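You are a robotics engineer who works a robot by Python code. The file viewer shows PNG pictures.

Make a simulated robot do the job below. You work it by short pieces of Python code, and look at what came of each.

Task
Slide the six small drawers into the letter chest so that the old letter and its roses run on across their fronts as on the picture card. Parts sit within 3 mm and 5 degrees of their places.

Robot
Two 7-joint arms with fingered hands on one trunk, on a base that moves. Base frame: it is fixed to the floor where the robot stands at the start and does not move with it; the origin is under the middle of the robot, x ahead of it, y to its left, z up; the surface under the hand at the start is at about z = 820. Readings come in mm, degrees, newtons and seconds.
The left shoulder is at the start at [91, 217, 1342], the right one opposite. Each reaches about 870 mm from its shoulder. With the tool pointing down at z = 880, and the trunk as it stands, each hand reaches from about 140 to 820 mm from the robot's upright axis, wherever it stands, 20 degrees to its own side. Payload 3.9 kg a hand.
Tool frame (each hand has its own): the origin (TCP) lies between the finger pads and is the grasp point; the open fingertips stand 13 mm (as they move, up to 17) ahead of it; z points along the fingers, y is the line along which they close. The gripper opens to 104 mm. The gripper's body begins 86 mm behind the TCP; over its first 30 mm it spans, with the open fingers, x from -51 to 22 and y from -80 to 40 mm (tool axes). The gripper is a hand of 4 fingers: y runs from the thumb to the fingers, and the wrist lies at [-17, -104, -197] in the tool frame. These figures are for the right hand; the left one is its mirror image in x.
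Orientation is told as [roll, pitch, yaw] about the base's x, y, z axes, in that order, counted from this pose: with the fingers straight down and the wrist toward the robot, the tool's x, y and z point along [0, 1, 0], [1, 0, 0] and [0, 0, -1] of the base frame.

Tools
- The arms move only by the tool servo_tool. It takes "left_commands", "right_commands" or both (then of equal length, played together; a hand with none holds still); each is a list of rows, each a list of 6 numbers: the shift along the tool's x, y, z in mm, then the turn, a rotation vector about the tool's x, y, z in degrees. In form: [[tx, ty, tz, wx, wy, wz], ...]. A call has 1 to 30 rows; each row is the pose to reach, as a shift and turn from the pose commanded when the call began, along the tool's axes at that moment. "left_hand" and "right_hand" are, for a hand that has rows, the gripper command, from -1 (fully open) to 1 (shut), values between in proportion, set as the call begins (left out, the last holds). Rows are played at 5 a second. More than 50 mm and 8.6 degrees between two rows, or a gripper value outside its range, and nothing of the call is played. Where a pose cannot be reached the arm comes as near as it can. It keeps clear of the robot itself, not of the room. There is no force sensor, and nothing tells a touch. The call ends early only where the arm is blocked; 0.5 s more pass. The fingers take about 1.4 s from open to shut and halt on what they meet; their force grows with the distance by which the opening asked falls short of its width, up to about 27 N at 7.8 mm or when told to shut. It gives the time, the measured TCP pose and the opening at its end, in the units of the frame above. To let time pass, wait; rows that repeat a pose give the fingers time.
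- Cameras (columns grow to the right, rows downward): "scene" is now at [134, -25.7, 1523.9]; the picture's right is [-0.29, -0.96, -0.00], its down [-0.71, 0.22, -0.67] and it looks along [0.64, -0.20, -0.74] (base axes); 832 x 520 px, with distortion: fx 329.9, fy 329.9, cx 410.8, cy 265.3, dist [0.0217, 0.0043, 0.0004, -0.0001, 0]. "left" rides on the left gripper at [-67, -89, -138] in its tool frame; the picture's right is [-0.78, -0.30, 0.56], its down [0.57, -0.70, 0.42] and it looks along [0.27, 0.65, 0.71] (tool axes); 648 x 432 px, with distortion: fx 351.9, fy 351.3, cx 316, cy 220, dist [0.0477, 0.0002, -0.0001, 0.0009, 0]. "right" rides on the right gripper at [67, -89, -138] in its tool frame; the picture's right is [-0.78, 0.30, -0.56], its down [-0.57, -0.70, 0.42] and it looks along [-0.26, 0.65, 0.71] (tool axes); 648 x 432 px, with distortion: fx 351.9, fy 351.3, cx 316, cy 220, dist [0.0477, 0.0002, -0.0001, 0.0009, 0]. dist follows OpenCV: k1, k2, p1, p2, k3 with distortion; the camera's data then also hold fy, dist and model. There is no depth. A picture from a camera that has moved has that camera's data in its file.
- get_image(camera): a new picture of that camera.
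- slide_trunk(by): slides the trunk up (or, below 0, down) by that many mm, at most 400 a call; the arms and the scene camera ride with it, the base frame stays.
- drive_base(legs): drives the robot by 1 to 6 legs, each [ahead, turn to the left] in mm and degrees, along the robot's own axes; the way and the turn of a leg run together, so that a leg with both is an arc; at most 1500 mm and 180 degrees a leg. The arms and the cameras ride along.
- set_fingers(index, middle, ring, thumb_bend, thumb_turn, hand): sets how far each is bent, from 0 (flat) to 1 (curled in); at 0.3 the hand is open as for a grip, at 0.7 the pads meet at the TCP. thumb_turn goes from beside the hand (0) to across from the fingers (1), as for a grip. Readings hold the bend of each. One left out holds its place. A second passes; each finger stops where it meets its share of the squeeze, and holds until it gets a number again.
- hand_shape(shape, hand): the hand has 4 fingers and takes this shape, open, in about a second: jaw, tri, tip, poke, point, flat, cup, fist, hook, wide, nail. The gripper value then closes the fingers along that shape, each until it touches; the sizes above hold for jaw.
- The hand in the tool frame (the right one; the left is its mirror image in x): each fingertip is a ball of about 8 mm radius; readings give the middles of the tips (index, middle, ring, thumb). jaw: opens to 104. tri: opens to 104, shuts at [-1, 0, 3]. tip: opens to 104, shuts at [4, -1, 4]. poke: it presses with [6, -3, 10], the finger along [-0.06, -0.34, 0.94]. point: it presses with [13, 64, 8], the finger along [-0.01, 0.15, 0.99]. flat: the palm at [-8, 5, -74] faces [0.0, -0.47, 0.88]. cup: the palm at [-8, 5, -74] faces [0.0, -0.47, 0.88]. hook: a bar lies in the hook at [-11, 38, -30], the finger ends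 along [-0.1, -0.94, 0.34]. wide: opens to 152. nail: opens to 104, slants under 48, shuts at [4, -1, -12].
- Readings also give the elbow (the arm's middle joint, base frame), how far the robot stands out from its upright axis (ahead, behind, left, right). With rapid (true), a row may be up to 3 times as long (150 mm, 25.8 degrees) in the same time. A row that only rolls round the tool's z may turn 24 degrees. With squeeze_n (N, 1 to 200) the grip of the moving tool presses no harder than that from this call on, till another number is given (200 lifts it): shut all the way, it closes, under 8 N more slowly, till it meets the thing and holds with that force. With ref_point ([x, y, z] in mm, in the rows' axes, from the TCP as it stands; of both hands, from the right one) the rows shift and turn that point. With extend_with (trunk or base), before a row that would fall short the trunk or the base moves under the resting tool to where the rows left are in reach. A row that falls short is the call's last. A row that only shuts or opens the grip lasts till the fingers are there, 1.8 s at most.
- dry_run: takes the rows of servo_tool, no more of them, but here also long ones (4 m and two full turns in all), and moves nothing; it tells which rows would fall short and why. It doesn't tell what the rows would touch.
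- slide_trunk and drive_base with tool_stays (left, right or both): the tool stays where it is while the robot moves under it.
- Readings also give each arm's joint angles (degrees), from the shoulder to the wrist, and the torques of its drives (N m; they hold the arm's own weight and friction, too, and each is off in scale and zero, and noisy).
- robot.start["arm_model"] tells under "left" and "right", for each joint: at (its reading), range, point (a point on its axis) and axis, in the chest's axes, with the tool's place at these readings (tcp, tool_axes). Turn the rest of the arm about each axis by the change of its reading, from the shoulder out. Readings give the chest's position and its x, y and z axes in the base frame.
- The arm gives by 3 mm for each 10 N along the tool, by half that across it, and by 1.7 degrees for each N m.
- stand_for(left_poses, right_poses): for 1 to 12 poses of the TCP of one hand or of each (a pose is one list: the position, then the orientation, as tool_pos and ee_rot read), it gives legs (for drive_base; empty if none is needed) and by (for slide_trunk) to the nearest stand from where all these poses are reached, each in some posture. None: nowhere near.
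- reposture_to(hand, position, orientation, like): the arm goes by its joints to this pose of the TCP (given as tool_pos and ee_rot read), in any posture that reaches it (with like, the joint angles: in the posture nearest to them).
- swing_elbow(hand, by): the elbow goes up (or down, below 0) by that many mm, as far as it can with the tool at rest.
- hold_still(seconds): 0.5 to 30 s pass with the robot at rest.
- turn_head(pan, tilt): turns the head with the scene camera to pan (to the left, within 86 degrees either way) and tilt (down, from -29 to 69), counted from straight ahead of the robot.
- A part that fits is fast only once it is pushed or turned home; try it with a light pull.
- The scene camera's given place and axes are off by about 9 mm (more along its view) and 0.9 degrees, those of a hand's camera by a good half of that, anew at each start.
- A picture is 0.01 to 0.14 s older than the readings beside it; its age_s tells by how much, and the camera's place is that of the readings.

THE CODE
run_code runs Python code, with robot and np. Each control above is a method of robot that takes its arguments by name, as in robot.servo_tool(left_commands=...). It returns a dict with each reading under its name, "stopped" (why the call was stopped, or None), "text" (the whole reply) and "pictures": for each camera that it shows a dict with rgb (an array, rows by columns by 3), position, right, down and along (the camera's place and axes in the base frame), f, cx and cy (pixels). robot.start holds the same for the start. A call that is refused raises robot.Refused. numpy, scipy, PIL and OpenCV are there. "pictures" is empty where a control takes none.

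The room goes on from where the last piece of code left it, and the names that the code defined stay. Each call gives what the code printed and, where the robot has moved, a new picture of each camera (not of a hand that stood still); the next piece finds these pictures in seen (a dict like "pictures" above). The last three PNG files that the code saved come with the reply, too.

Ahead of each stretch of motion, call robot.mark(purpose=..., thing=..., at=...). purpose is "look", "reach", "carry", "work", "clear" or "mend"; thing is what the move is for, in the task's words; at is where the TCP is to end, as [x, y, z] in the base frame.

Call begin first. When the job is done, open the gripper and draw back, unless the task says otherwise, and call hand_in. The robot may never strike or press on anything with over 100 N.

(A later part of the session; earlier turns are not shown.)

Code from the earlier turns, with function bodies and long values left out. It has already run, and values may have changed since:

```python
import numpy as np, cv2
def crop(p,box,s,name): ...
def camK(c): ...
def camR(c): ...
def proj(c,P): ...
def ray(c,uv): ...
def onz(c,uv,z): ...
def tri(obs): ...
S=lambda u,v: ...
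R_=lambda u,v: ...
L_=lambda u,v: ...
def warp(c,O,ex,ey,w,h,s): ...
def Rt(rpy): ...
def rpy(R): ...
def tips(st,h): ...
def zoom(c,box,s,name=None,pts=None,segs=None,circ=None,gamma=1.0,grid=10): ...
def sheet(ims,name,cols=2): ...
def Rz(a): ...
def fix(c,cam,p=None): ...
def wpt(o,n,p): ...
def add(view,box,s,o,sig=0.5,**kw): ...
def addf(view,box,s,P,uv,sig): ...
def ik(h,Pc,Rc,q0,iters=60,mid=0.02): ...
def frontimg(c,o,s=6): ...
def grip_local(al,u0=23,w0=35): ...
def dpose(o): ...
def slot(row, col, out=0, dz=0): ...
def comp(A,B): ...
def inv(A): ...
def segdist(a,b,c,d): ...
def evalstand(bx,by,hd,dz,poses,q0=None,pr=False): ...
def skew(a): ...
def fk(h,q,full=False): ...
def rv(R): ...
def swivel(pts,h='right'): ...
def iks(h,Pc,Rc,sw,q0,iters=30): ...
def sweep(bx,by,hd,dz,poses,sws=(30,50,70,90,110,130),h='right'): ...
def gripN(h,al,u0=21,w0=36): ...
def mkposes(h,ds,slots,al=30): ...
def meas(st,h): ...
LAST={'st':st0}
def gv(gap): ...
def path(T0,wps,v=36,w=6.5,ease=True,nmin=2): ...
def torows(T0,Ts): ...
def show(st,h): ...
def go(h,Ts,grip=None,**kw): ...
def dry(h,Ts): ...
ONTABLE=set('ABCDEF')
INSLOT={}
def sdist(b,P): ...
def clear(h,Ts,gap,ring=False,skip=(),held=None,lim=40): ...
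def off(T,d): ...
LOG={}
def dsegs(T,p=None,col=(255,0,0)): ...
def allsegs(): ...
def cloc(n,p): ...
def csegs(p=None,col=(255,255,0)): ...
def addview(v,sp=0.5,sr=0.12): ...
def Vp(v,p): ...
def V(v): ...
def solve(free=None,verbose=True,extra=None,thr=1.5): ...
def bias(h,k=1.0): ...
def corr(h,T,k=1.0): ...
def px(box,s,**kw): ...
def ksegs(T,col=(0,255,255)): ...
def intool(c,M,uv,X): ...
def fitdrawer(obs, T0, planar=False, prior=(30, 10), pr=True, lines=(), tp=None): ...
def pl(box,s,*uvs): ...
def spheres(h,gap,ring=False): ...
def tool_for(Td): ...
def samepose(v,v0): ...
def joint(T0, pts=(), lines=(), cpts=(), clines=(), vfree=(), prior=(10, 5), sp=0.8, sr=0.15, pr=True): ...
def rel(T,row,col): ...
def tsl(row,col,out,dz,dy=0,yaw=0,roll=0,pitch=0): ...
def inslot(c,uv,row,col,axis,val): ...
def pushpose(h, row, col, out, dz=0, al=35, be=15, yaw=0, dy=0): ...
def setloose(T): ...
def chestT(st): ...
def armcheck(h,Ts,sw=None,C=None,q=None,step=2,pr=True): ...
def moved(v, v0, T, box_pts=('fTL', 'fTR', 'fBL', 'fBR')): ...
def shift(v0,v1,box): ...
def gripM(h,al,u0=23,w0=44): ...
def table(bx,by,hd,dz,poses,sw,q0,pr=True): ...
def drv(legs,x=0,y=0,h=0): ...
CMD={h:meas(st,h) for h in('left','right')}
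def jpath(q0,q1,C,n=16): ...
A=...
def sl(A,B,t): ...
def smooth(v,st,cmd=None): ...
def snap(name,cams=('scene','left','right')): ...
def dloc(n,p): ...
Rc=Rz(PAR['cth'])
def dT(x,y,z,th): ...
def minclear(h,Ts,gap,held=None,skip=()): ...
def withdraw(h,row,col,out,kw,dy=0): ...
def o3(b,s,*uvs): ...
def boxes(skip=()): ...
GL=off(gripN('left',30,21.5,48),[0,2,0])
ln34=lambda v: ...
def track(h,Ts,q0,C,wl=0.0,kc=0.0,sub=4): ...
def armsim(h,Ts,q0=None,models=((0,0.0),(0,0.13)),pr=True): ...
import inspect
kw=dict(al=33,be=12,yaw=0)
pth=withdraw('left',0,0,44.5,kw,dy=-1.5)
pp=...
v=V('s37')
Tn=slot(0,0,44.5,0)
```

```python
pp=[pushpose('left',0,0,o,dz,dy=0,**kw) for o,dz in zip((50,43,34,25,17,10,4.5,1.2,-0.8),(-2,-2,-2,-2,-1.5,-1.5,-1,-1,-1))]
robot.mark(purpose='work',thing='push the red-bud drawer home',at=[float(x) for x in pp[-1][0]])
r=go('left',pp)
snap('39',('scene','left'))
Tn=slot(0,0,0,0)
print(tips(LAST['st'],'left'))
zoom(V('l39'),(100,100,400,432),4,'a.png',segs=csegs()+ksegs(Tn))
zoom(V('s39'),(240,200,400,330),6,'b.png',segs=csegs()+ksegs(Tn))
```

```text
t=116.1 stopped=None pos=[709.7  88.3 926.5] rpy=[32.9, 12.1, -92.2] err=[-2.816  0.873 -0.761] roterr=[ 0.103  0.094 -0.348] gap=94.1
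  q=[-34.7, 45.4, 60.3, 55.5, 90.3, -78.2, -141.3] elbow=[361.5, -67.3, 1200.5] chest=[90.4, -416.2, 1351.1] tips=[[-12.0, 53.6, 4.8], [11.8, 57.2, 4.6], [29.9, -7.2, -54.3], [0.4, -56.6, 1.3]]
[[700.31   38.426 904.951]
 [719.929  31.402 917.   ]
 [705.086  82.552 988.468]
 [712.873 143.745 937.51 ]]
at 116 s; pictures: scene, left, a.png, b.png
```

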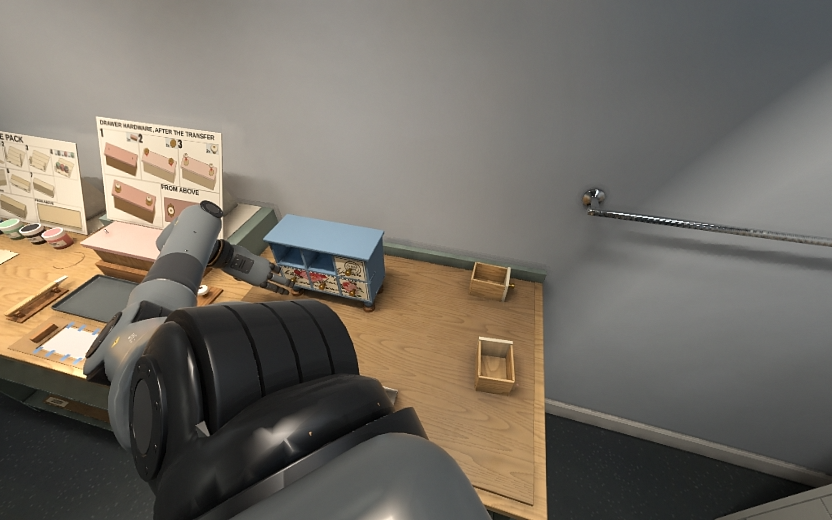

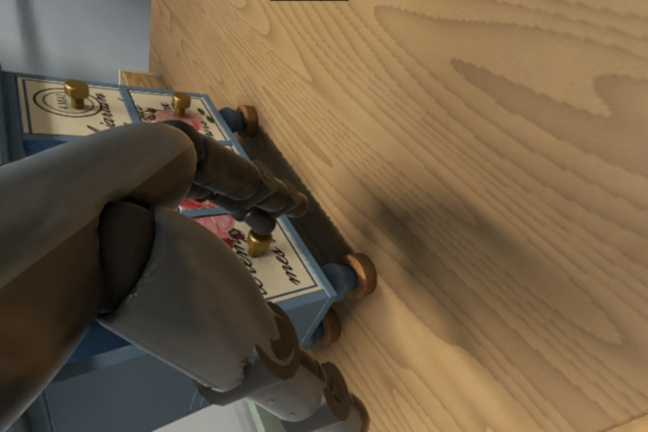

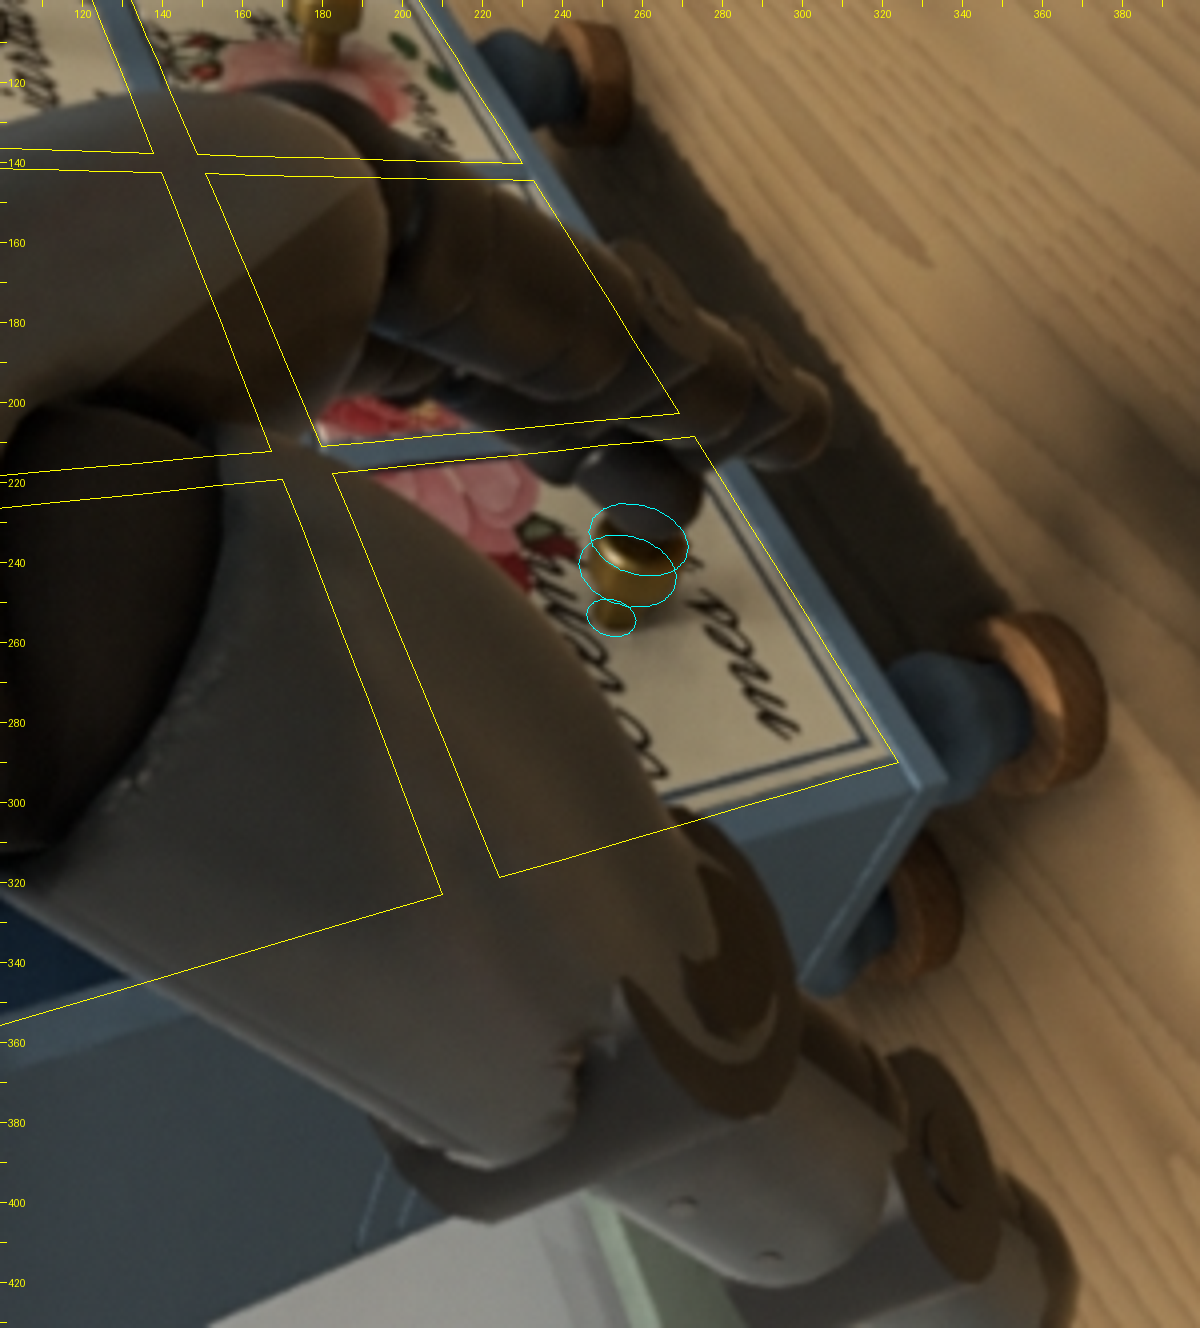

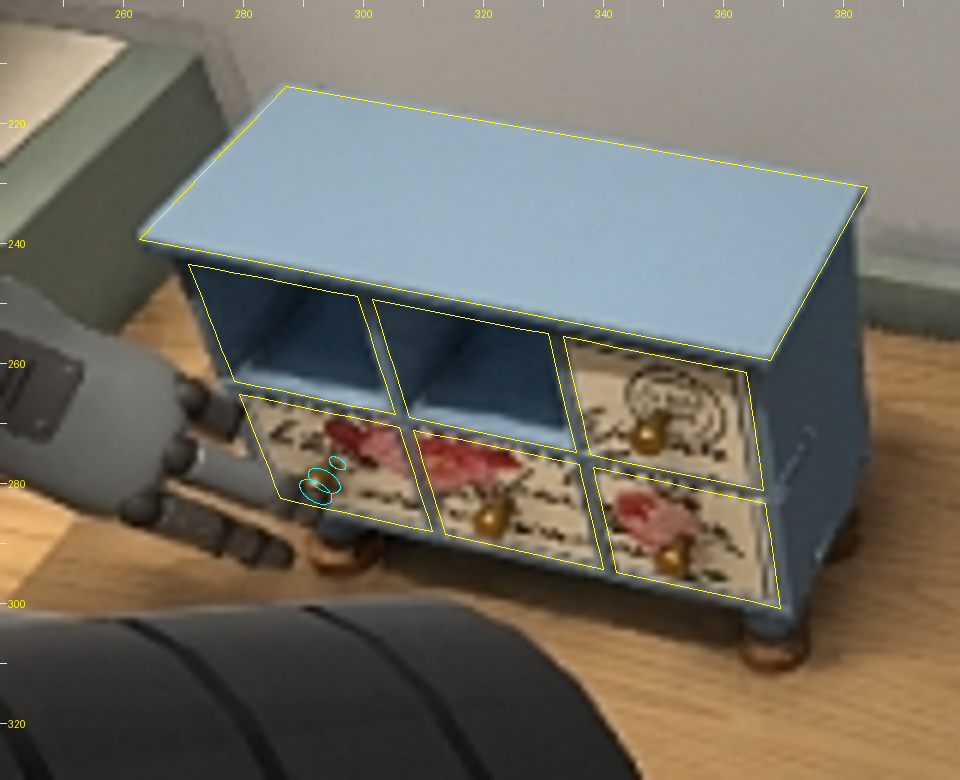

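```python
INSLOT['E']=(0,0)
print(ONTABLE,INSLOT)
print(LAST['st'].keys())
print(robot.start['arm_model']['left'])
zoom(V('s39'),(440,240,560,410),6,'b.png',segs=allsegs())
print(dpose('F'),dpose('C'))
print(GL, rpy(GL[1]))
```

```text
{'F', 'C'} {'B': (0, 2), 'A': (1, 2), 'D': (0, 1), 'E': (0, 0)}
dict_keys(['stopped', 'text', 'time', 'left_tool_pos', 'left_ee_rot', 'left_finger_gap', 'left_shape', 'left_bend', 'left_fingertips', 'left_joint angles', 'left_joint torques', 'left_elbow', 'right_tool_pos', 'right_ee_rot', 'right_finger_gap', 'right_shape', 'right_bend', 'right_fingertips', 'right_joint angles', 'right_joint torques', 'right_elbow', "left joints allow a turn about the tool's z of", 'trunk travel left (down, up)', 'robot x, y, heading', 'stands out', 'chest position', 'chest axes', 'head pan, tilt', 'pictures'])
{'at': [91.68, 45.74, -55.6, 93.09, -113.2, 93.59, -117.46], 'range': [[-66.0, 170.0], [-23.0, 147.0], [-147.0, 147.0], [2.0, 144.0], [-164.0, 164.0], [-115.0, 115.0], [-172.0, 172.0]], 'point': [[69.8, 153.7, 0.1], [90.3, 217.0, 20.3], [166.5, 255.9, 34.7], [355.4, 321.1, 78.3], [418.1, 236.5, 119.5], [450.9, 2.9, 162.4], [484.0, 2.8, 118.5]], 'axis': [[0.0001, -0.9554, -0.2954], [-0.0296, -0.2953, 0.955], [-0.878, -0.449, -0.166], [0.2944, -0.2329, -0.9269], [-0.3297, 0.8856, -0.3272], [0.7086, 0.4612, 0.5341], [-0.602, 0.0001, 0.7985]], 'slides': [False, False, False, False, False, False, False], 'tcp': [555.4, -14.0, -34.1], 'tool_axes': [[0.0, 1.0, -0.0001], [1.0, 0.0, 0.0002], [0.0002, -0.0001, -1.0]]}
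(array([ 905.052, -523.137,  833.297]), array([[ 0.037, -0.999,  0.   ],
       [ 0.999,  0.037,  0.   ],
       [ 0.   ,  0.   ,  1.   ]])) (array([ 691.202, -499.773,  833.297]), array([[-0.997,  0.072,  0.   ],
       [-0.072, -0.997,  0.   ],
       [ 0.   ,  0.   ,  1.   ]]))
(array([21.5,  2. , 48. ]), array([[ 0.866,  0.   ,  0.5  ],
       [ 0.   , -1.   ,  0.   ],
       [ 0.5  ,  0.   , -0.866]])) [ 30.   0. -90.]
at 116 s; pictures: b.png
```

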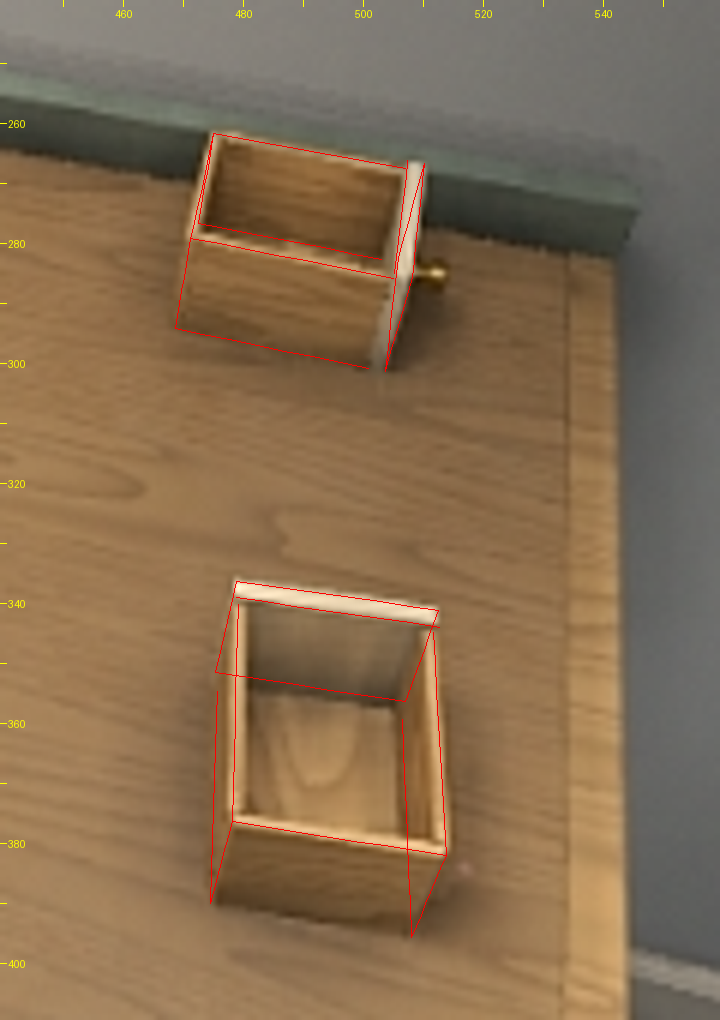

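```python
st=LAST['st']
C0=chestT(st); print(C0, st['trunk travel left (down, up)'])
q0=np.array(st['left_joint angles'])
GL2=off(gripN('left',30,23,50),[0,2,0])
print(GL2[0])
GM=off(gripM('left',25,25,46),[0,-2,0]); print(GM[0],rpy(GM[1]))
key={'Fpre':comp(dpose('F'),off(GL2,[-8,0,40])),'F':comp(dpose('F'),GL2),'Fin0':comp(slot(1,1,107,2),GL2),'Fin':comp(slot(1,1,46,0),GL2),'Fpush':pushpose('left',1,1,0,0,**kw),
 'Cpre':comp(dpose('C'),off(GM,[-8,0,40])),'C':comp(dpose('C'),GM),'Cin0':comp(slot(1,0,107,2),GM),'Cin':comp(slot(1,0,46,0),GM)}
for k,T in key.items(): print(k,T[0].round(0),rpy(T[1]).round(0),'wrist',(T[0]+T[1]@np.array([17,-104,-197])).round(0))
for dz in (0,-30,-60):
  for sw in (30,45,60,75):
    C=(C0[0]+np.array([0,0,dz]),C0[1])
    print('dz',dz,'sw',sw)
    for k in ('F','Fin','C','Cin'):
        qq=q0.copy()
        if k in('F',): qq[6]=-60
        if k=='Cin': qq[6]=20
        print('   ',k,end=' ');armcheck('left',[key[k]],sw=sw,C=C,q=qq)
```

```text
(array([  90.4, -416.2, 1351.1]), array([[ 0.684,  0.73 , -0.   ],
       [-0.73 ,  0.684,  0.   ],
       [ 0.   ,  0.   ,  1.   ]])) [-804.0, 136.0]
[23.  2. 50.]
[25. -2. 46.] [-25.   0.  90.]
Fpre [ 904. -508.  923.] [30.  0. -2.] wrist [ 797. -588. 1102.]
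F [ 904. -500.  883.] [30.  0. -2.] wrist [ 797. -580. 1062.]
Fin0 [ 660.  -48. 1011.] [ 30.   0. -92.] wrist [ 580.   58. 1190.]
Fin [ 721.  -50. 1009.] [ 30.   0. -92.] wrist [ 641.   56. 1188.]
Fpush [ 709.    4. 1002.] [ 33.  12. -92.] wrist [ 618.   72. 1194.]
Cpre [ 674. -499.  919.] [-25.   0. -86.] wrist [ 765. -388. 1091.]
C [ 666. -500.  879.] [-25.   0. -86.] wrist [ 757. -389. 1051.]
Cin0 [ 665.   32. 1007.] [-25.   0.  88.] wrist [ 563.  -69. 1179.]
Cin [ 726.   30. 1005.] [-25.   0.  88.] wrist [ 624.  -71. 1177.]
dz 0 sw 30
    F arm: swivel 30 margins [30] clear {} q [ 39.  29. -28.  32.  -4. -64.  54.]
    Fin arm: swivel 30 margins [18] clear {'card': (77, 0)} q [ -23.   29.   74.   90.   78.  -97. -112.]
    C arm: swivel 30 margins [28] clear {'card': (19, 0)} q [  3.  28.  14.  83.  69. -87. -45.]
    Cin arm: swivel 30 margins [40] clear {'card': (59, 0)} q [-24.  17.  54. 102.  -6. -75.  93.]
dz 0 sw 45
    F arm: swivel 45 margins [33] clear {} q [ 40.  34. -41.  35.   7. -65.  58.]
    Fin arm: swivel 45 margins [27] clear {} q [ -33.   33.   67.   90.   88.  -88. -111.]
    C arm: swivel 45 margins [36] clear {'card': (41, 0)} q [  1.  37.   5.  83.  80. -79. -43.]
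    Cin arm: swivel 45 margins [31] clear {'card': (79, 0)} q [-35.  23.  46. 103.   2. -75. 104.]
dz 0 sw 60
    F arm: swivel 60 margins [36] clear {} q [ 42.  38. -54.  38.  18. -65.  63.]
    Fin arm: swivel 60 margins [24] clear {} q [ -42.   38.   61.   90.   98.  -79. -111.]
    C arm: swivel 60 margins [44] clear {'card': (71, 0)} q [  1.  47.  -5.  84.  90. -71. -42.]
    Cin arm: swivel 60 margins [21] clear {} q [-45.  31.  40. 104.   8. -73. 116.]
dz 0 sw 75
    F arm: swivel 75 margins [39] clear {} q [ 45.  42. -67.  41.  28. -64.  67.]
    Fin arm: swivel 75 margins [15] clear {} q [ -51.   44.   55.   89.  109.  -70. -114.]
    C arm: swivel 75 margins [52] clear {} q [  3.  56. -15.  83. 101. -63. -43.]
    Cin arm: swivel 75 margins [12] clear {} q [-54.  40.  34. 105.  15. -70. 127.]
dz -30 sw 30
    F arm: swivel 30 margins [39] clear {} q [ 36.  30. -20.  41.  -8. -70.  49.]
    Fin arm: swivel 30 margins [16] clear {'card': (61, 0)} q [ -24.   31.   75.   93.   79.  -99. -109.]
    C arm: swivel 30 margins [25] clear {'card': (-6, 0)} q [  2.  28.  15.  88.  70. -90. -41.]
    Cin arm: swivel 30 margins [36] clear {'card': (44, 0)} q [-24.  18.  56. 106.  -4. -79.  91.]
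dz -30 sw 45
    F arm: swivel 45 margins [42] clear {} q [ 37.  36. -34.  44.   4. -71.  55.]
    Fin arm: swivel 45 margins [25] clear {} q [ -34.   34.   69.   93.   89.  -90. -108.]
    C arm: swivel 45 margins [33] clear {'card': (17, 0)} q [  0.  38.   7.  89.  80. -82. -39.]
    Cin arm: swivel 45 margins [31] clear {'card': (67, 0)} q [-35.  25.  48. 107.   4. -79. 103.]
dz -30 sw 60
    F arm: swivel 60 margins [44] clear {} q [ 39.  41. -48.  47.  15. -71.  60.]
    Fin arm: swivel 60 margins [22] clear {} q [ -44.   39.   63.   92.   99.  -81. -108.]
    C arm: swivel 60 margins [42] clear {'card': (51, 0)} q [ -0.  48.  -2.  89.  90. -73. -38.]
    Cin arm: swivel 60 margins [20] clear {} q [-46.  32.  42. 108.  11. -76. 114.]
dz -30 sw 75
    F arm: swivel 75 margins [45] clear {} q [ 43.  46. -62.  50.  25. -70.  66.]
    Fin arm: swivel 75 margins [13] clear {} q [ -53.   44.   58.   91.  110.  -72. -111.]
    C arm: swivel 75 margins [51] clear {} q [  1.  58. -12.  89. 101. -64. -39.]
    Cin arm: swivel 75 margins [10] clear {} q [-56.  41.  38. 108.  18. -73. 125.]
dz -60 sw 30
    F arm: swivel 30 margins [41] clear {} q [ 34.  31. -17.  48.  -9. -74.  46.]
    Fin arm: swivel 30 margins [13] clear {'card': (45, 0)} q [ -25.   33.   77.   95.   81. -102. -105.]
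    C arm: swivel 30 margins [22] clear {'card': (-32, 0)} q [  2.  29.  16.  93.  71. -93. -37.]
    Cin arm: swivel 30 margins [31] clear {'card': (29, 0)} q [-24.  21.  57. 108.  -2. -84.  90.]
dz -60 sw 45
    F arm: swivel 45 margins [39] clear {} q [ 35.  38. -30.  51.   3. -76.  52.]
    Fin arm: swivel 45 margins [23] clear {'card': (69, 0)} q [ -35.   36.   71.   95.   91.  -92. -105.]
    C arm: swivel 45 margins [31] clear {'card': (-6, 0)} q [ -1.  40.   9.  93.  81. -84. -35.]
    Cin arm: swivel 45 margins [30] clear {'card': (54, 0)} q [-36.  27.  51. 109.   6. -83. 101.]
dz -60 sw 60
    F arm: swivel 60 margins [40] clear {} q [ 38.  44. -44.  54.  14. -75.  58.]
    Fin arm: swivel 60 margins [21] clear {} q [ -45.   40.   66.   94.  101.  -82. -106.]
    C arm: swivel 60 margins [40] clear {'card': (29, 0)} q [ -2.  50.   0.  93.  91. -75. -34.]
    Cin arm: swivel 60 margins [19] clear {} q [-47.  34.  46. 110.  14. -80. 113.]
dz -60 sw 75
    F arm: swivel 75 margins [41] clear {} q [ 42.  50. -58.  57.  25. -74.  64.]
    Fin arm: swivel 75 margins [11] clear {} q [ -55.   45.   62.   93.  111.  -73. -108.]
    C arm: swivel 75 margins [49] clear {'card': (74, 0)} q [ -1.  61.  -9.  93. 102. -66. -35.]
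    Cin arm: swivel 75 margins [8] clear {} q [-58.  42.  42. 111.  21. -75. 124.]
at 116 s; pictures: none, as the robot has not moved
```

```python
c0=CMD['left']; pre=key['Fpre']
print(c0[0],rpy(c0[1]))
def mk(pts,T0,T1,ts):
    return [(np.array(p,float),sl(T0[1],T1[1],t)) for p,t in zip(pts,ts)]
try:
    print(sl(c0[1],pre[1],0.5))
except Exception as e: print('err',e)
A=[off(c0,Rc@np.array([-28,0,18])) if False else (c0[0]+Rc@np.array([-30,0,14]),c0[1])]+mk([(655,-90,1000),(672,-240,1005),(780,-345,995)],c0,pre,(0.3,0.55,0.78))+[pre]
Bp=[(c0[0]+Rc@np.array([-30,0,14]),c0[1])]+mk([(660,40,1020),(690,-70,1100),(770,-250,1100),(870,-440,1000)],c0,pre,(0.08,0.28,0.58,0.88))+[pre]
for nm,W in (('A',A),('B',Bp)):
    P=path(c0,W,v=42,w=7)
    print(nm,len(P)); print(minclear('left',P,98,None)); armsim('left',P)
```

```text
[712.516  87.427 927.261] [ 33.     12.    -91.831]
err Expected `matrix` to have shape (3, 3) or (N, 3, 3), got (2, 3)
Traceback (most recent call last):
  File "code86", line 8, in <module>
    A=[off(c0,Rc@np.array([-28,0,18])) if False else (c0[0]+Rc@np.array([-30,0,14]),c0[1])]+mk([(655,-90,1000),(672,-240,1005),(780,-345,995)],c0,pre,(0.3,0.55,0.78))+[pre]
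                                                                                            ~~^^^^^^^^^^^^^^^^^^^^^^^^^^^^^^^^^^^^^^^^^^^^^^^^^^^^^^^^^^^^^^^^^^^^^^^^
  File "code86", line 4, in mk
    return [(np.array(p,float),sl(T0[1],T1[1],t)) for p,t in zip(pts,ts)]
                               ~~^^^^^^^^^^^^^^^
  File "code52", line 8, in sl
    def sl(A,B,t): return Slerp([0,1],Rot.from_matrix([A[1],B[1]]))(t).as_matrix()
                                      ~~~~~~~~~~~~~~~^^^^^^^^^^^^^
ValueError: Expected `matrix` to have shape (3, 3) or (N, 3, 3), got (2, 3)
at 116 s; pictures: none, as the robot has not moved
```

```python
def mk(pts,T0,T1,ts):
    return [(np.array(p,float),sl(T0,T1,t)) for p,t in zip(pts,ts)]
A=[(c0[0]+Rc@np.array([-30,0,14]),c0[1])]+mk([(655,-90,1000),(672,-240,1005),(780,-345,995)],c0,pre,(0.3,0.55,0.78))+[pre]
Bp=[(c0[0]+Rc@np.array([-30,0,14]),c0[1])]+mk([(660,40,1020),(690,-70,1100),(770,-250,1100),(870,-440,1000)],c0,pre,(0.08,0.28,0.58,0.88))+[pre]
for nm,W in (('A',A),('B',Bp)):
    P=path(c0,W,v=42,w=7)
    print(nm,len(P)); print(minclear('left',P,98,None)); armsim('left',P)
```

```text
A 21
{'chest': np.float64(33.18408532983625), 'top': np.float64(40.88179594958125), 'card': np.float64(50.95568198246643), 'table': np.float64(71.67611035699292), 'rail': np.float64(52.319711771748686), 'wall': np.float64(34.35214896900838), 'F': np.float64(14.918317206231926), 'Fknob': np.float64(53.438828589643826), 'C': np.float64(124.46823755301352), 'Cknob': np.float64(125.17440970455445), 'Bknob': np.float64(65.22286300408618), 'Aknob': np.float64(20.478383184835415), 'Dknob': np.float64(52.36243746141633), 'Eknob': np.float64(11.483193529079692), 'bar': np.float64(91.87618219820169)}
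sw [59, 60, 58, 51, 35, 13, 1, -5, -9, -10, -12] 
 clear [88, 95, 100, 102, 92, 73, 48, 56, 77, 115, 108] 48 margin 7 [ 41.  13.  23.  35. -48. -62.  37.]
sw [55, 49, 43, 36, 25, 13, 9, 7, 6, 4, 2] 
 clear [84, 84, 88, 89, 85, 73, 42, 26, 34, 89, 108] 26 margin 7 [ 38.  18.   8.  37. -34. -66.  40.]
B 22
{'chest': np.float64(33.87304902594718), 'top': np.float64(35.30573512466799), 'card': np.float64(120.65731479534125), 'table': np.float64(70.88116579888037), 'rail': np.float64(52.319711771748686), 'wall': np.float64(34.35214896900838), 'F': np.float64(14.918317206231926), 'Fknob': np.float64(53.438828589643826), 'C': np.float64(146.0797866569654), 'Cknob': np.float64(132.05829774129097), 'Bknob': np.float64(136.329631359924), 'Aknob': np.float64(74.58524953841487), 'Dknob': np.float64(68.90944428434352), 'Eknob': np.float64(12.17215722519061), 'bar': np.float64(91.8761821982018)}
sw [59, 61, 60, 58, 54, 46, 40, 35, 31, 26, 20] 
 clear [88, 118, 153, 176, 157, 121, 77, 42, 31, 53, 113] 31 margin 12 [ 37.  25. -10.  40. -18. -69.  45.]
sw [55, 50, 45, 40, 35, 29, 25, 21, 17, 13, 9] 
 clear [84, 105, 132, 139, 116, 84, 50, 24, 16, 56, 115] 16 margin 12 [ 38.  20.   2.  38. -28. -67.  42.]
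at 116 s; pictures: none, as the robot has not moved
```

```python
b0=(c0[0]+Rc@np.array([-30,0,14]),c0[1])
cands={
'B2':([(665,60,1020),(720,0,1105),(825,-130,1110),(885,-310,1055),(903,-460,975)],(0.08,0.25,0.5,0.75,0.95)),
'B3':([(665,60,1020),(720,0,1105),(825,-130,1110),(885,-310,1055),(903,-460,975)],(0.03,0.1,0.3,0.6,0.9)),
'B4':([(665,60,1020),(720,0,1105),(825,-130,1110),(885,-310,1055),(903,-460,975)],(0.15,0.4,0.7,0.9,1.0)),
'B5':([(665,60,1020),(725,10,1105),(850,-120,1115),(900,-320,1090),(905,-480,1000)],(0.05,0.2,0.45,0.75,0.95)),
}
for nm,(pts,ts) in cands.items():
    W=[b0]+mk(pts,c0,pre,ts)+[pre]
    P=path(c0,W,v=42,w=7)
    m=minclear('left',P,98,None)
    print(nm,len(P),{k:round(float(x)) for k,x in m.items() if x<50}); armsim('left',P)
```

```text
B2 23 {'chest': 34, 'top': 33, 'wall': 34, 'F': 15, 'Eknob': 12}
sw [59, 61, 60, 58, 57, 53, 50, 45, 40, 34, 28, 23] 
 clear [87, 122, 162, 175, 157, 132, 101, 74, 61, 63, 96, 108] 60 margin 15 [ 36.  27. -14.  41. -14. -70.  47.]
sw [55, 50, 44, 39, 36, 32, 30, 26, 21, 16, 11, 8] 
 clear [83, 109, 138, 133, 105, 77, 51, 33, 28, 48, 101, 108] 28 margin 25 [ 37.  21.   1.  38. -27. -68.  42.]
B3 23 {'chest': 34, 'top': 38, 'wall': 34, 'F': 15, 'Eknob': 12}
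sw [59, 61, 61, 60, 59, 59, 56, 51, 44, 36, 29, 23] 
 clear [87, 124, 165, 179, 167, 152, 125, 92, 67, 61, 92, 108] 61 margin 15 [ 36.  27. -14.  41. -14. -70.  47.]
sw [55, 50, 46, 42, 40, 38, 36, 32, 27, 20, 14, 11] 
 clear [83, 111, 141, 141, 118, 96, 70, 46, 32, 40, 93, 108] 31 margin 25 [ 37.  22.  -2.  39. -25. -68.  43.]
B4 23 {'chest': 33, 'top': 28, 'wall': 34, 'F': 15, 'Eknob': 13}
sw [59, 60, 59, 57, 52, 47, 44, 40, 36, 31, 27, 23] 
 clear [87, 120, 159, 171, 146, 112, 82, 63, 59, 67, 101, 108] 59 margin 15 [ 36.  27. -14.  41. -14. -70.  47.]
sw [55, 49, 42, 37, 31, 26, 23, 19, 14, 10, 7, 5] 
 clear [83, 106, 134, 127, 94, 60, 37, 25, 29, 62, 109, 108] 24 margin 26 [ 38.  19.   4.  38. -31. -67.  41.]
B5 24 {'chest': 34, 'top': 34, 'wall': 34, 'F': 15, 'Eknob': 12}
sw [59, 61, 60, 59, 58, 56, 54, 51, 47, 42, 36, 32] 
 clear [87, 123, 164, 176, 163, 145, 120, 102, 95, 92, 101, 110] 87 margin 15 [ 36.  30. -21.  42.  -7. -71.  49.]
sw [55, 50, 45, 40, 37, 35, 33, 30, 27, 23, 18, 14] 
 clear [83, 110, 140, 135, 110, 86, 64, 53, 52, 59, 93, 110] 51 margin 25 [ 37.  23.  -5.  39. -23. -69.  44.]
at 116 s; pictures: none, as the robot has not moved
```

```python
pts,ts=[(665,62,1020),(725,25,1108),(850,-100,1135),(900,-310,1125),(903,-485,1030)],(0.04,0.17,0.42,0.72,0.95)
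W=[b0]+mk(pts,c0,pre,ts)+[pre]
P=path(c0,W,v=44,w=7)
m=minclear('left',P,98,None)
print(len(P),{k:round(float(x)) for k,x in m.items() if x<80}); armsim('left',P)
r=dry('left',P)
for T in P: print(T[0].round(0),rpy(T[1]).round(0))
```

```text
24 {'chest': 35, 'top': 34, 'table': 71, 'rail': 52, 'wall': 34, 'F': 15, 'Fknob': 53, 'Dknob': 69, 'Eknob': 13}
sw [59, 61, 60, 59, 59, 59, 59, 58, 55, 49, 44, 41] 
 clear [88, 127, 170, 181, 173, 158, 141, 135, 132, 125, 120, 109] 88 margin 15 [ 37.  34. -29.  44.  -0. -72.  52.]
sw [55, 50, 45, 40, 38, 36, 36, 35, 34, 30, 25, 21] 
 clear [84, 114, 144, 137, 115, 91, 75, 73, 78, 83, 103, 109] 73 margin 25 [ 36.  26. -12.  40. -16. -70.  46.]
every row is in reach
left fingertips at the last pose, as now bent (base frame): [[957.0, -518.0, 913.0], [961.0, -499.0, 925.0], [897.0, -509.0, 985.0], [847.0, -505.0, 922.0]]
[694.  88. 933.] [ 33.  12. -92.]
[674.  84. 961.] [ 33.  12. -91.]
[ 666.   70. 1000.] [ 33.  12. -89.]
[ 669.   55. 1040.] [ 33.  11. -86.]
[ 689.   44. 1076.] [ 34.  11. -82.]
[ 718.   30. 1104.] [ 34.  10. -78.]
[ 751.    6. 1117.] [ 34.   9. -72.]
[ 783.  -21. 1125.] [ 34.   8. -67.]
[ 814.  -50. 1131.] [ 34.   8. -62.]
[ 841.  -83. 1135.] [ 34.   7. -57.]
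[ 859. -121. 1135.] [ 34.   6. -51.]
[ 873. -162. 1134.] [ 34.   5. -45.]
[ 884. -203. 1132.] [ 34.   4. -40.]
[ 893. -245. 1130.] [ 33.   4. -35.]
[ 899. -287. 1127.] [ 33.   3. -30.]
[ 901. -330. 1122.] [ 33.   2. -25.]
[ 901. -371. 1110.] [ 32.   2. -21.]
[ 902. -410. 1093.] [ 32.   1. -17.]
[ 902. -446. 1071.] [ 31.   1. -13.]
[ 903. -478. 1042.] [31.  1. -8.]
[ 903. -495. 1003.] [30.  0. -5.]
[ 903. -505.  962.] [30.  0. -3.]
[ 904. -508.  934.] [30.  0. -2.]
[ 904. -508.  923.] [30.  0. -2.]
at 116 s; pictures: scene
```

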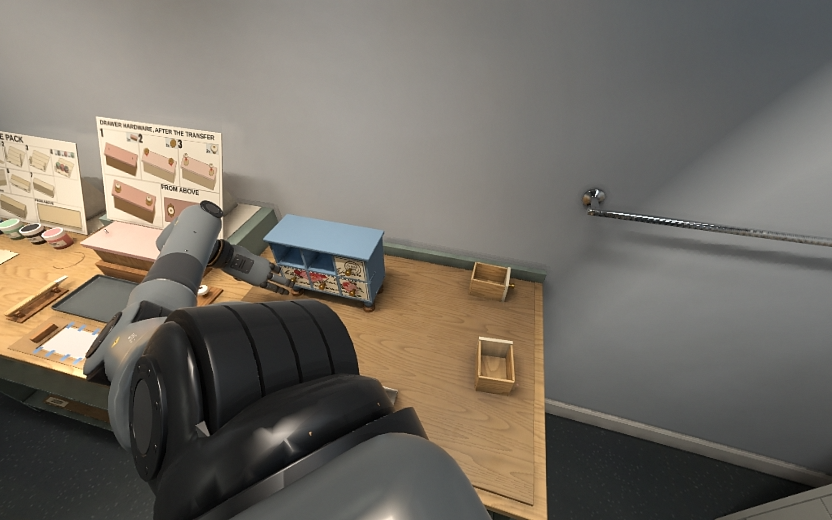

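```python
robot.mark(purpose='reach',thing='leaf drawer (upper middle)',at=[float(x) for x in key['F'][0]])
r=go('left',P)
snap('40',('scene','left'))
st=LAST['st']
print(swivel(fk('left',np.array(st['left_joint angles']),True)[2],'left'))
zoom(V('l40'),(0,0,648,432),2,'a.png',segs=allsegs()+ksegs(dpose('F')))
zoom(V('s40'),(400,200,560,400),5,'b.png',segs=allsegs())
```

```text
t=121.3 stopped=None pos=[ 903.7 -508.6  922.2] rpy=[29.9, 0.0, -2.0] err=[ 0.098 -0.526 -1.097] roterr=[-0.1    0.004  0.098] gap=94.2
  q=[36.6, 31.2, -23.9, 42.9, -4.9, -71.6, 50.4] elbow=[529.3, -382.1, 1172.2] chest=[90.0, -416.0, 1349.8] tips=[[-12.1, 54.1, 4.4], [11.8, 57.2, 4.6], [29.9, -7.2, -54.3], [0.4, -56.6, 1.3]]
33.6411320175714
at 121 s; pictures: scene, left, a.png, b.png
```

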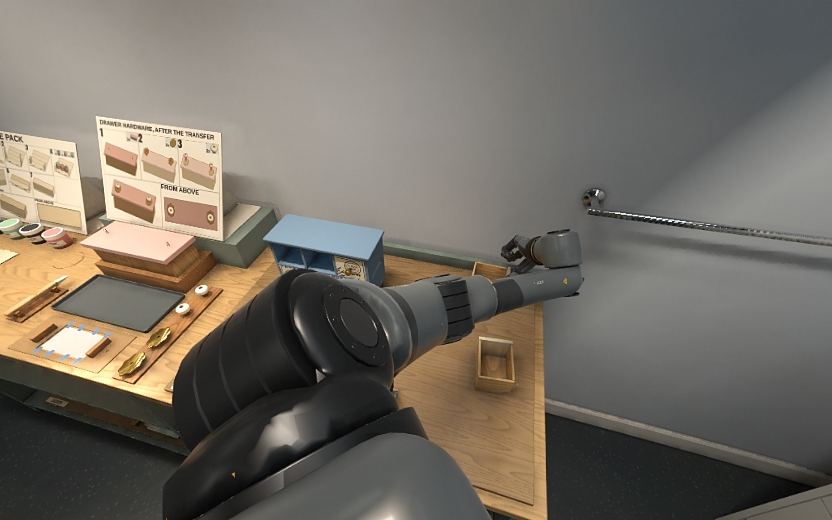

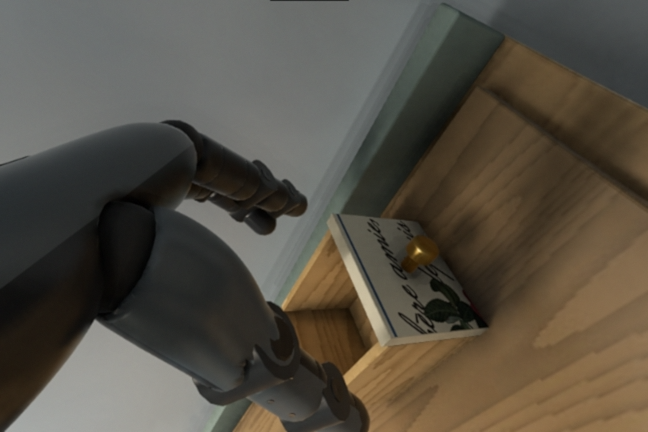

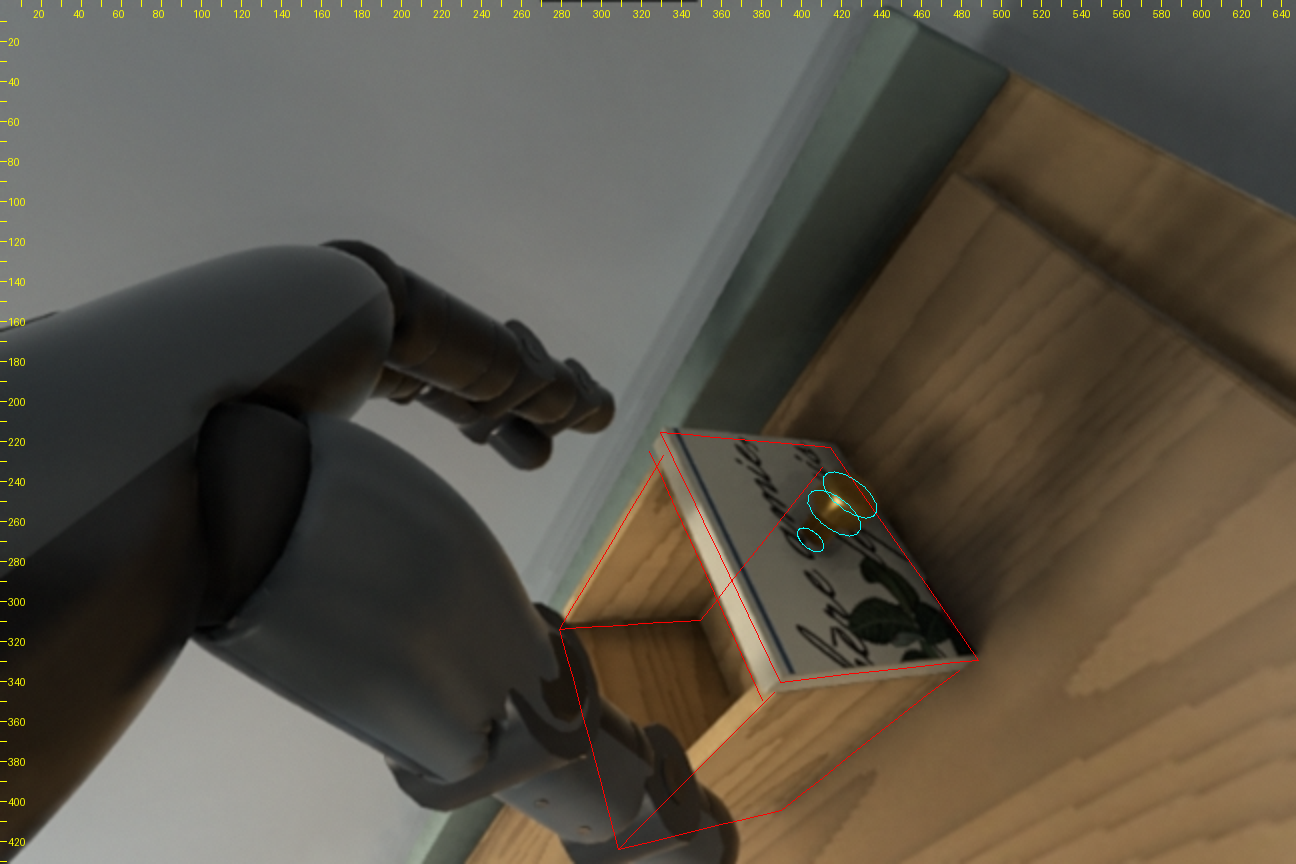

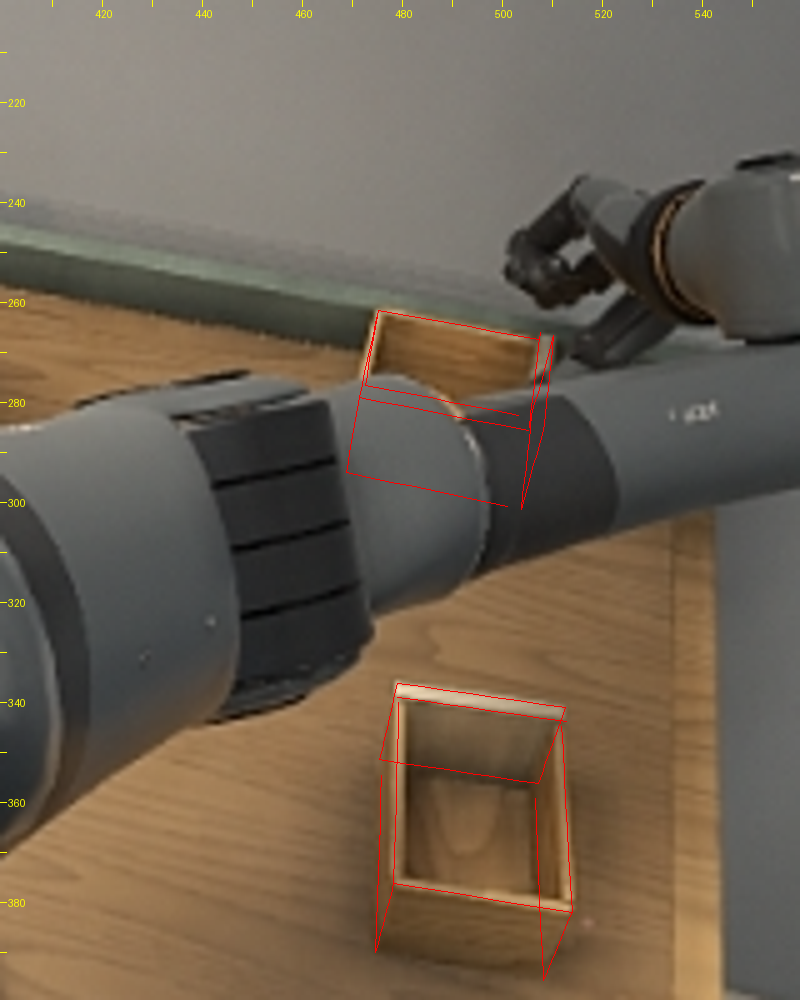

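```python
b=(310,195,510,365)
zoom(V('l40'),b,6,'a.png',gamma=0.6)
b2=(260,280,400,400)
zoom(V('l40'),b2,7,'b.png',gamma=0.6)
```

```text
at 121 s; pictures: a.png, b.png
```

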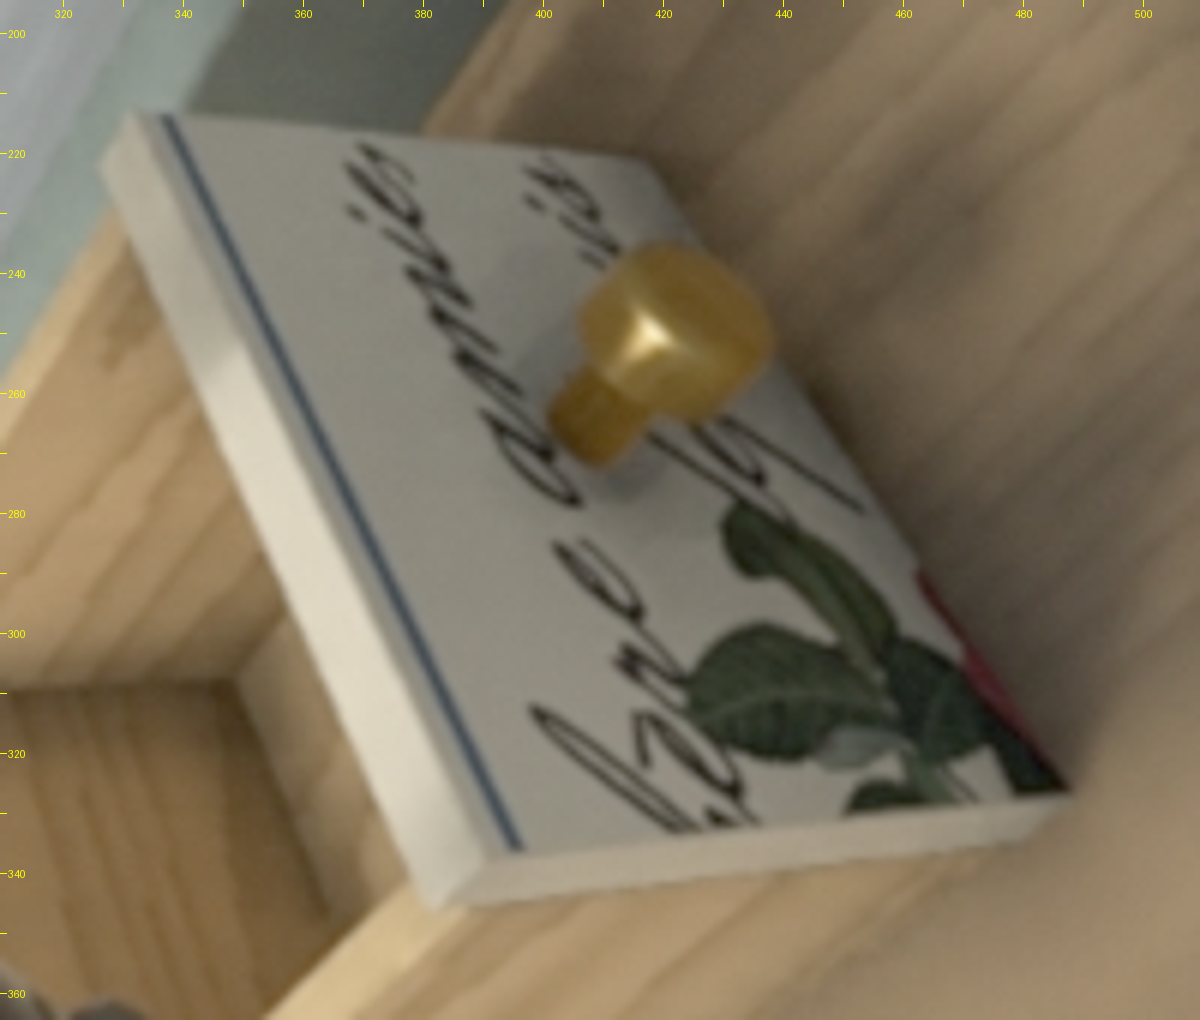

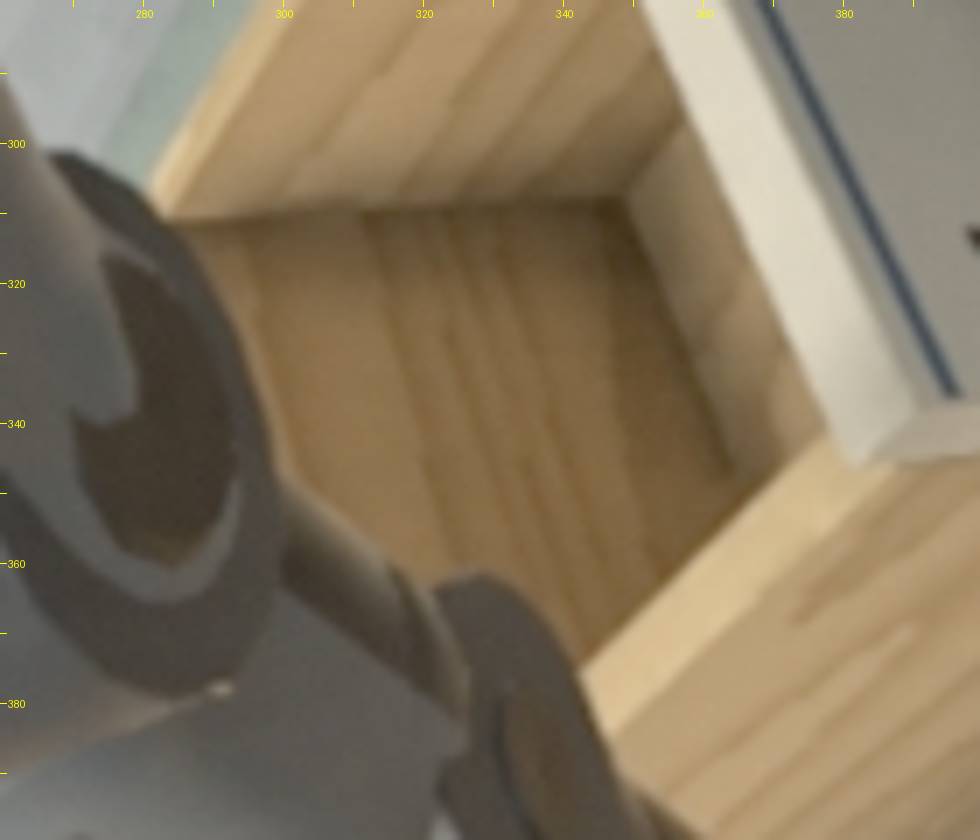

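```python
pp_=px(b,6,fTR=(133,109),fBR=(648,160),fBL=(1074,793),fTL=(488,855),gTL=(436,911),gTR=(97,167))
print(pp_)
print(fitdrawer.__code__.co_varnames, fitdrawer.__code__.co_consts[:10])
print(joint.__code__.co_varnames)
try:
    TF=fitdrawer([('l40',pp_)],dpose('F'),planar=True)
except Exception as e:
    import traceback; traceback.print_exc()
```

```text
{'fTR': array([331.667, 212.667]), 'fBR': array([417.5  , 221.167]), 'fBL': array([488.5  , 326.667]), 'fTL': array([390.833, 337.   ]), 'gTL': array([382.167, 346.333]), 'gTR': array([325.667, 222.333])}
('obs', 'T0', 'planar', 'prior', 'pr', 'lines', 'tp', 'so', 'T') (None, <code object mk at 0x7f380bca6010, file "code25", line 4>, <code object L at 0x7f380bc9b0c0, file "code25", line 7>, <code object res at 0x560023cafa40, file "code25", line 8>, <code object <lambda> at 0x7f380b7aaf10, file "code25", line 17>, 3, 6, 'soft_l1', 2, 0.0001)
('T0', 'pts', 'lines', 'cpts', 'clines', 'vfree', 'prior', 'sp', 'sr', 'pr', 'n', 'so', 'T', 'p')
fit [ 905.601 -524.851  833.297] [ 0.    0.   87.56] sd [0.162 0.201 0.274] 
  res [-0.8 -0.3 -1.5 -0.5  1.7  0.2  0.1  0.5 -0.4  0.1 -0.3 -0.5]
at 121 s; pictures: none, as the robot has not moved
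```

```python
GF=off(gripN('left',30,23,50.5),[0,2,0])
Tg=comp(TF,GF)
mid=comp(TF,off(GF,[-4.5,0,23]))
P=path(CMD['left'],[mid,Tg],v=14,w=4)
print(len(P)); clear('left',P,98)
r=go('left',P)
snap('41',('left',))
print('moved',moved('l41','l40',TF))
print(comp(inv(TF),meas(LAST['st'],'left'))[0], [ (inv(TF)[0]+inv(TF)[1]@t).round(1) for t in tips(LAST['st'],'left')])
zoom(V('l41'),(160,80,560,432),3,'a.png',segs=dsegs(TF)+ksegs(TF),gamma=0.7)
```

```text
5
clearance {'table': (33.5, 'idx', 4), 'rail': (20.6, 'idx', 4), 'wall': (33.6, 'mid', 2), 'F': (5.3, 'th', 4), 'Fknob': (37.9, 'idx', 4)}
t=122.6 stopped=None pos=[ 903.9 -502.6  884. ] rpy=[29.9, 0.0, -2.3] err=[-0.682 -0.814  0.203] roterr=[-0.1    0.004  0.14 ] gap=95.0
  q=[38.3, 28.8, -26.6, 33.1, -5.3, -64.2, 53.5] elbow=[521.7, -398.4, 1168.5] chest=[90.1, -416.0, 1349.8] tips=[[-11.7, 55.2, 4.0], [11.8, 57.2, 4.6], [29.9, -7.2, -54.3], [0.4, -56.6, 1.3]]
moved 0.9280533790588379
[22.158  2.647 50.703] [array([ 14.1, -52.6,  41.4]), array([ 34.8, -54.5,  52.6]), array([ 21. ,   9.8, 112.7]), array([23. , 59.2, 49.8])]
at 123 s; pictures: scene, left, a.png
```

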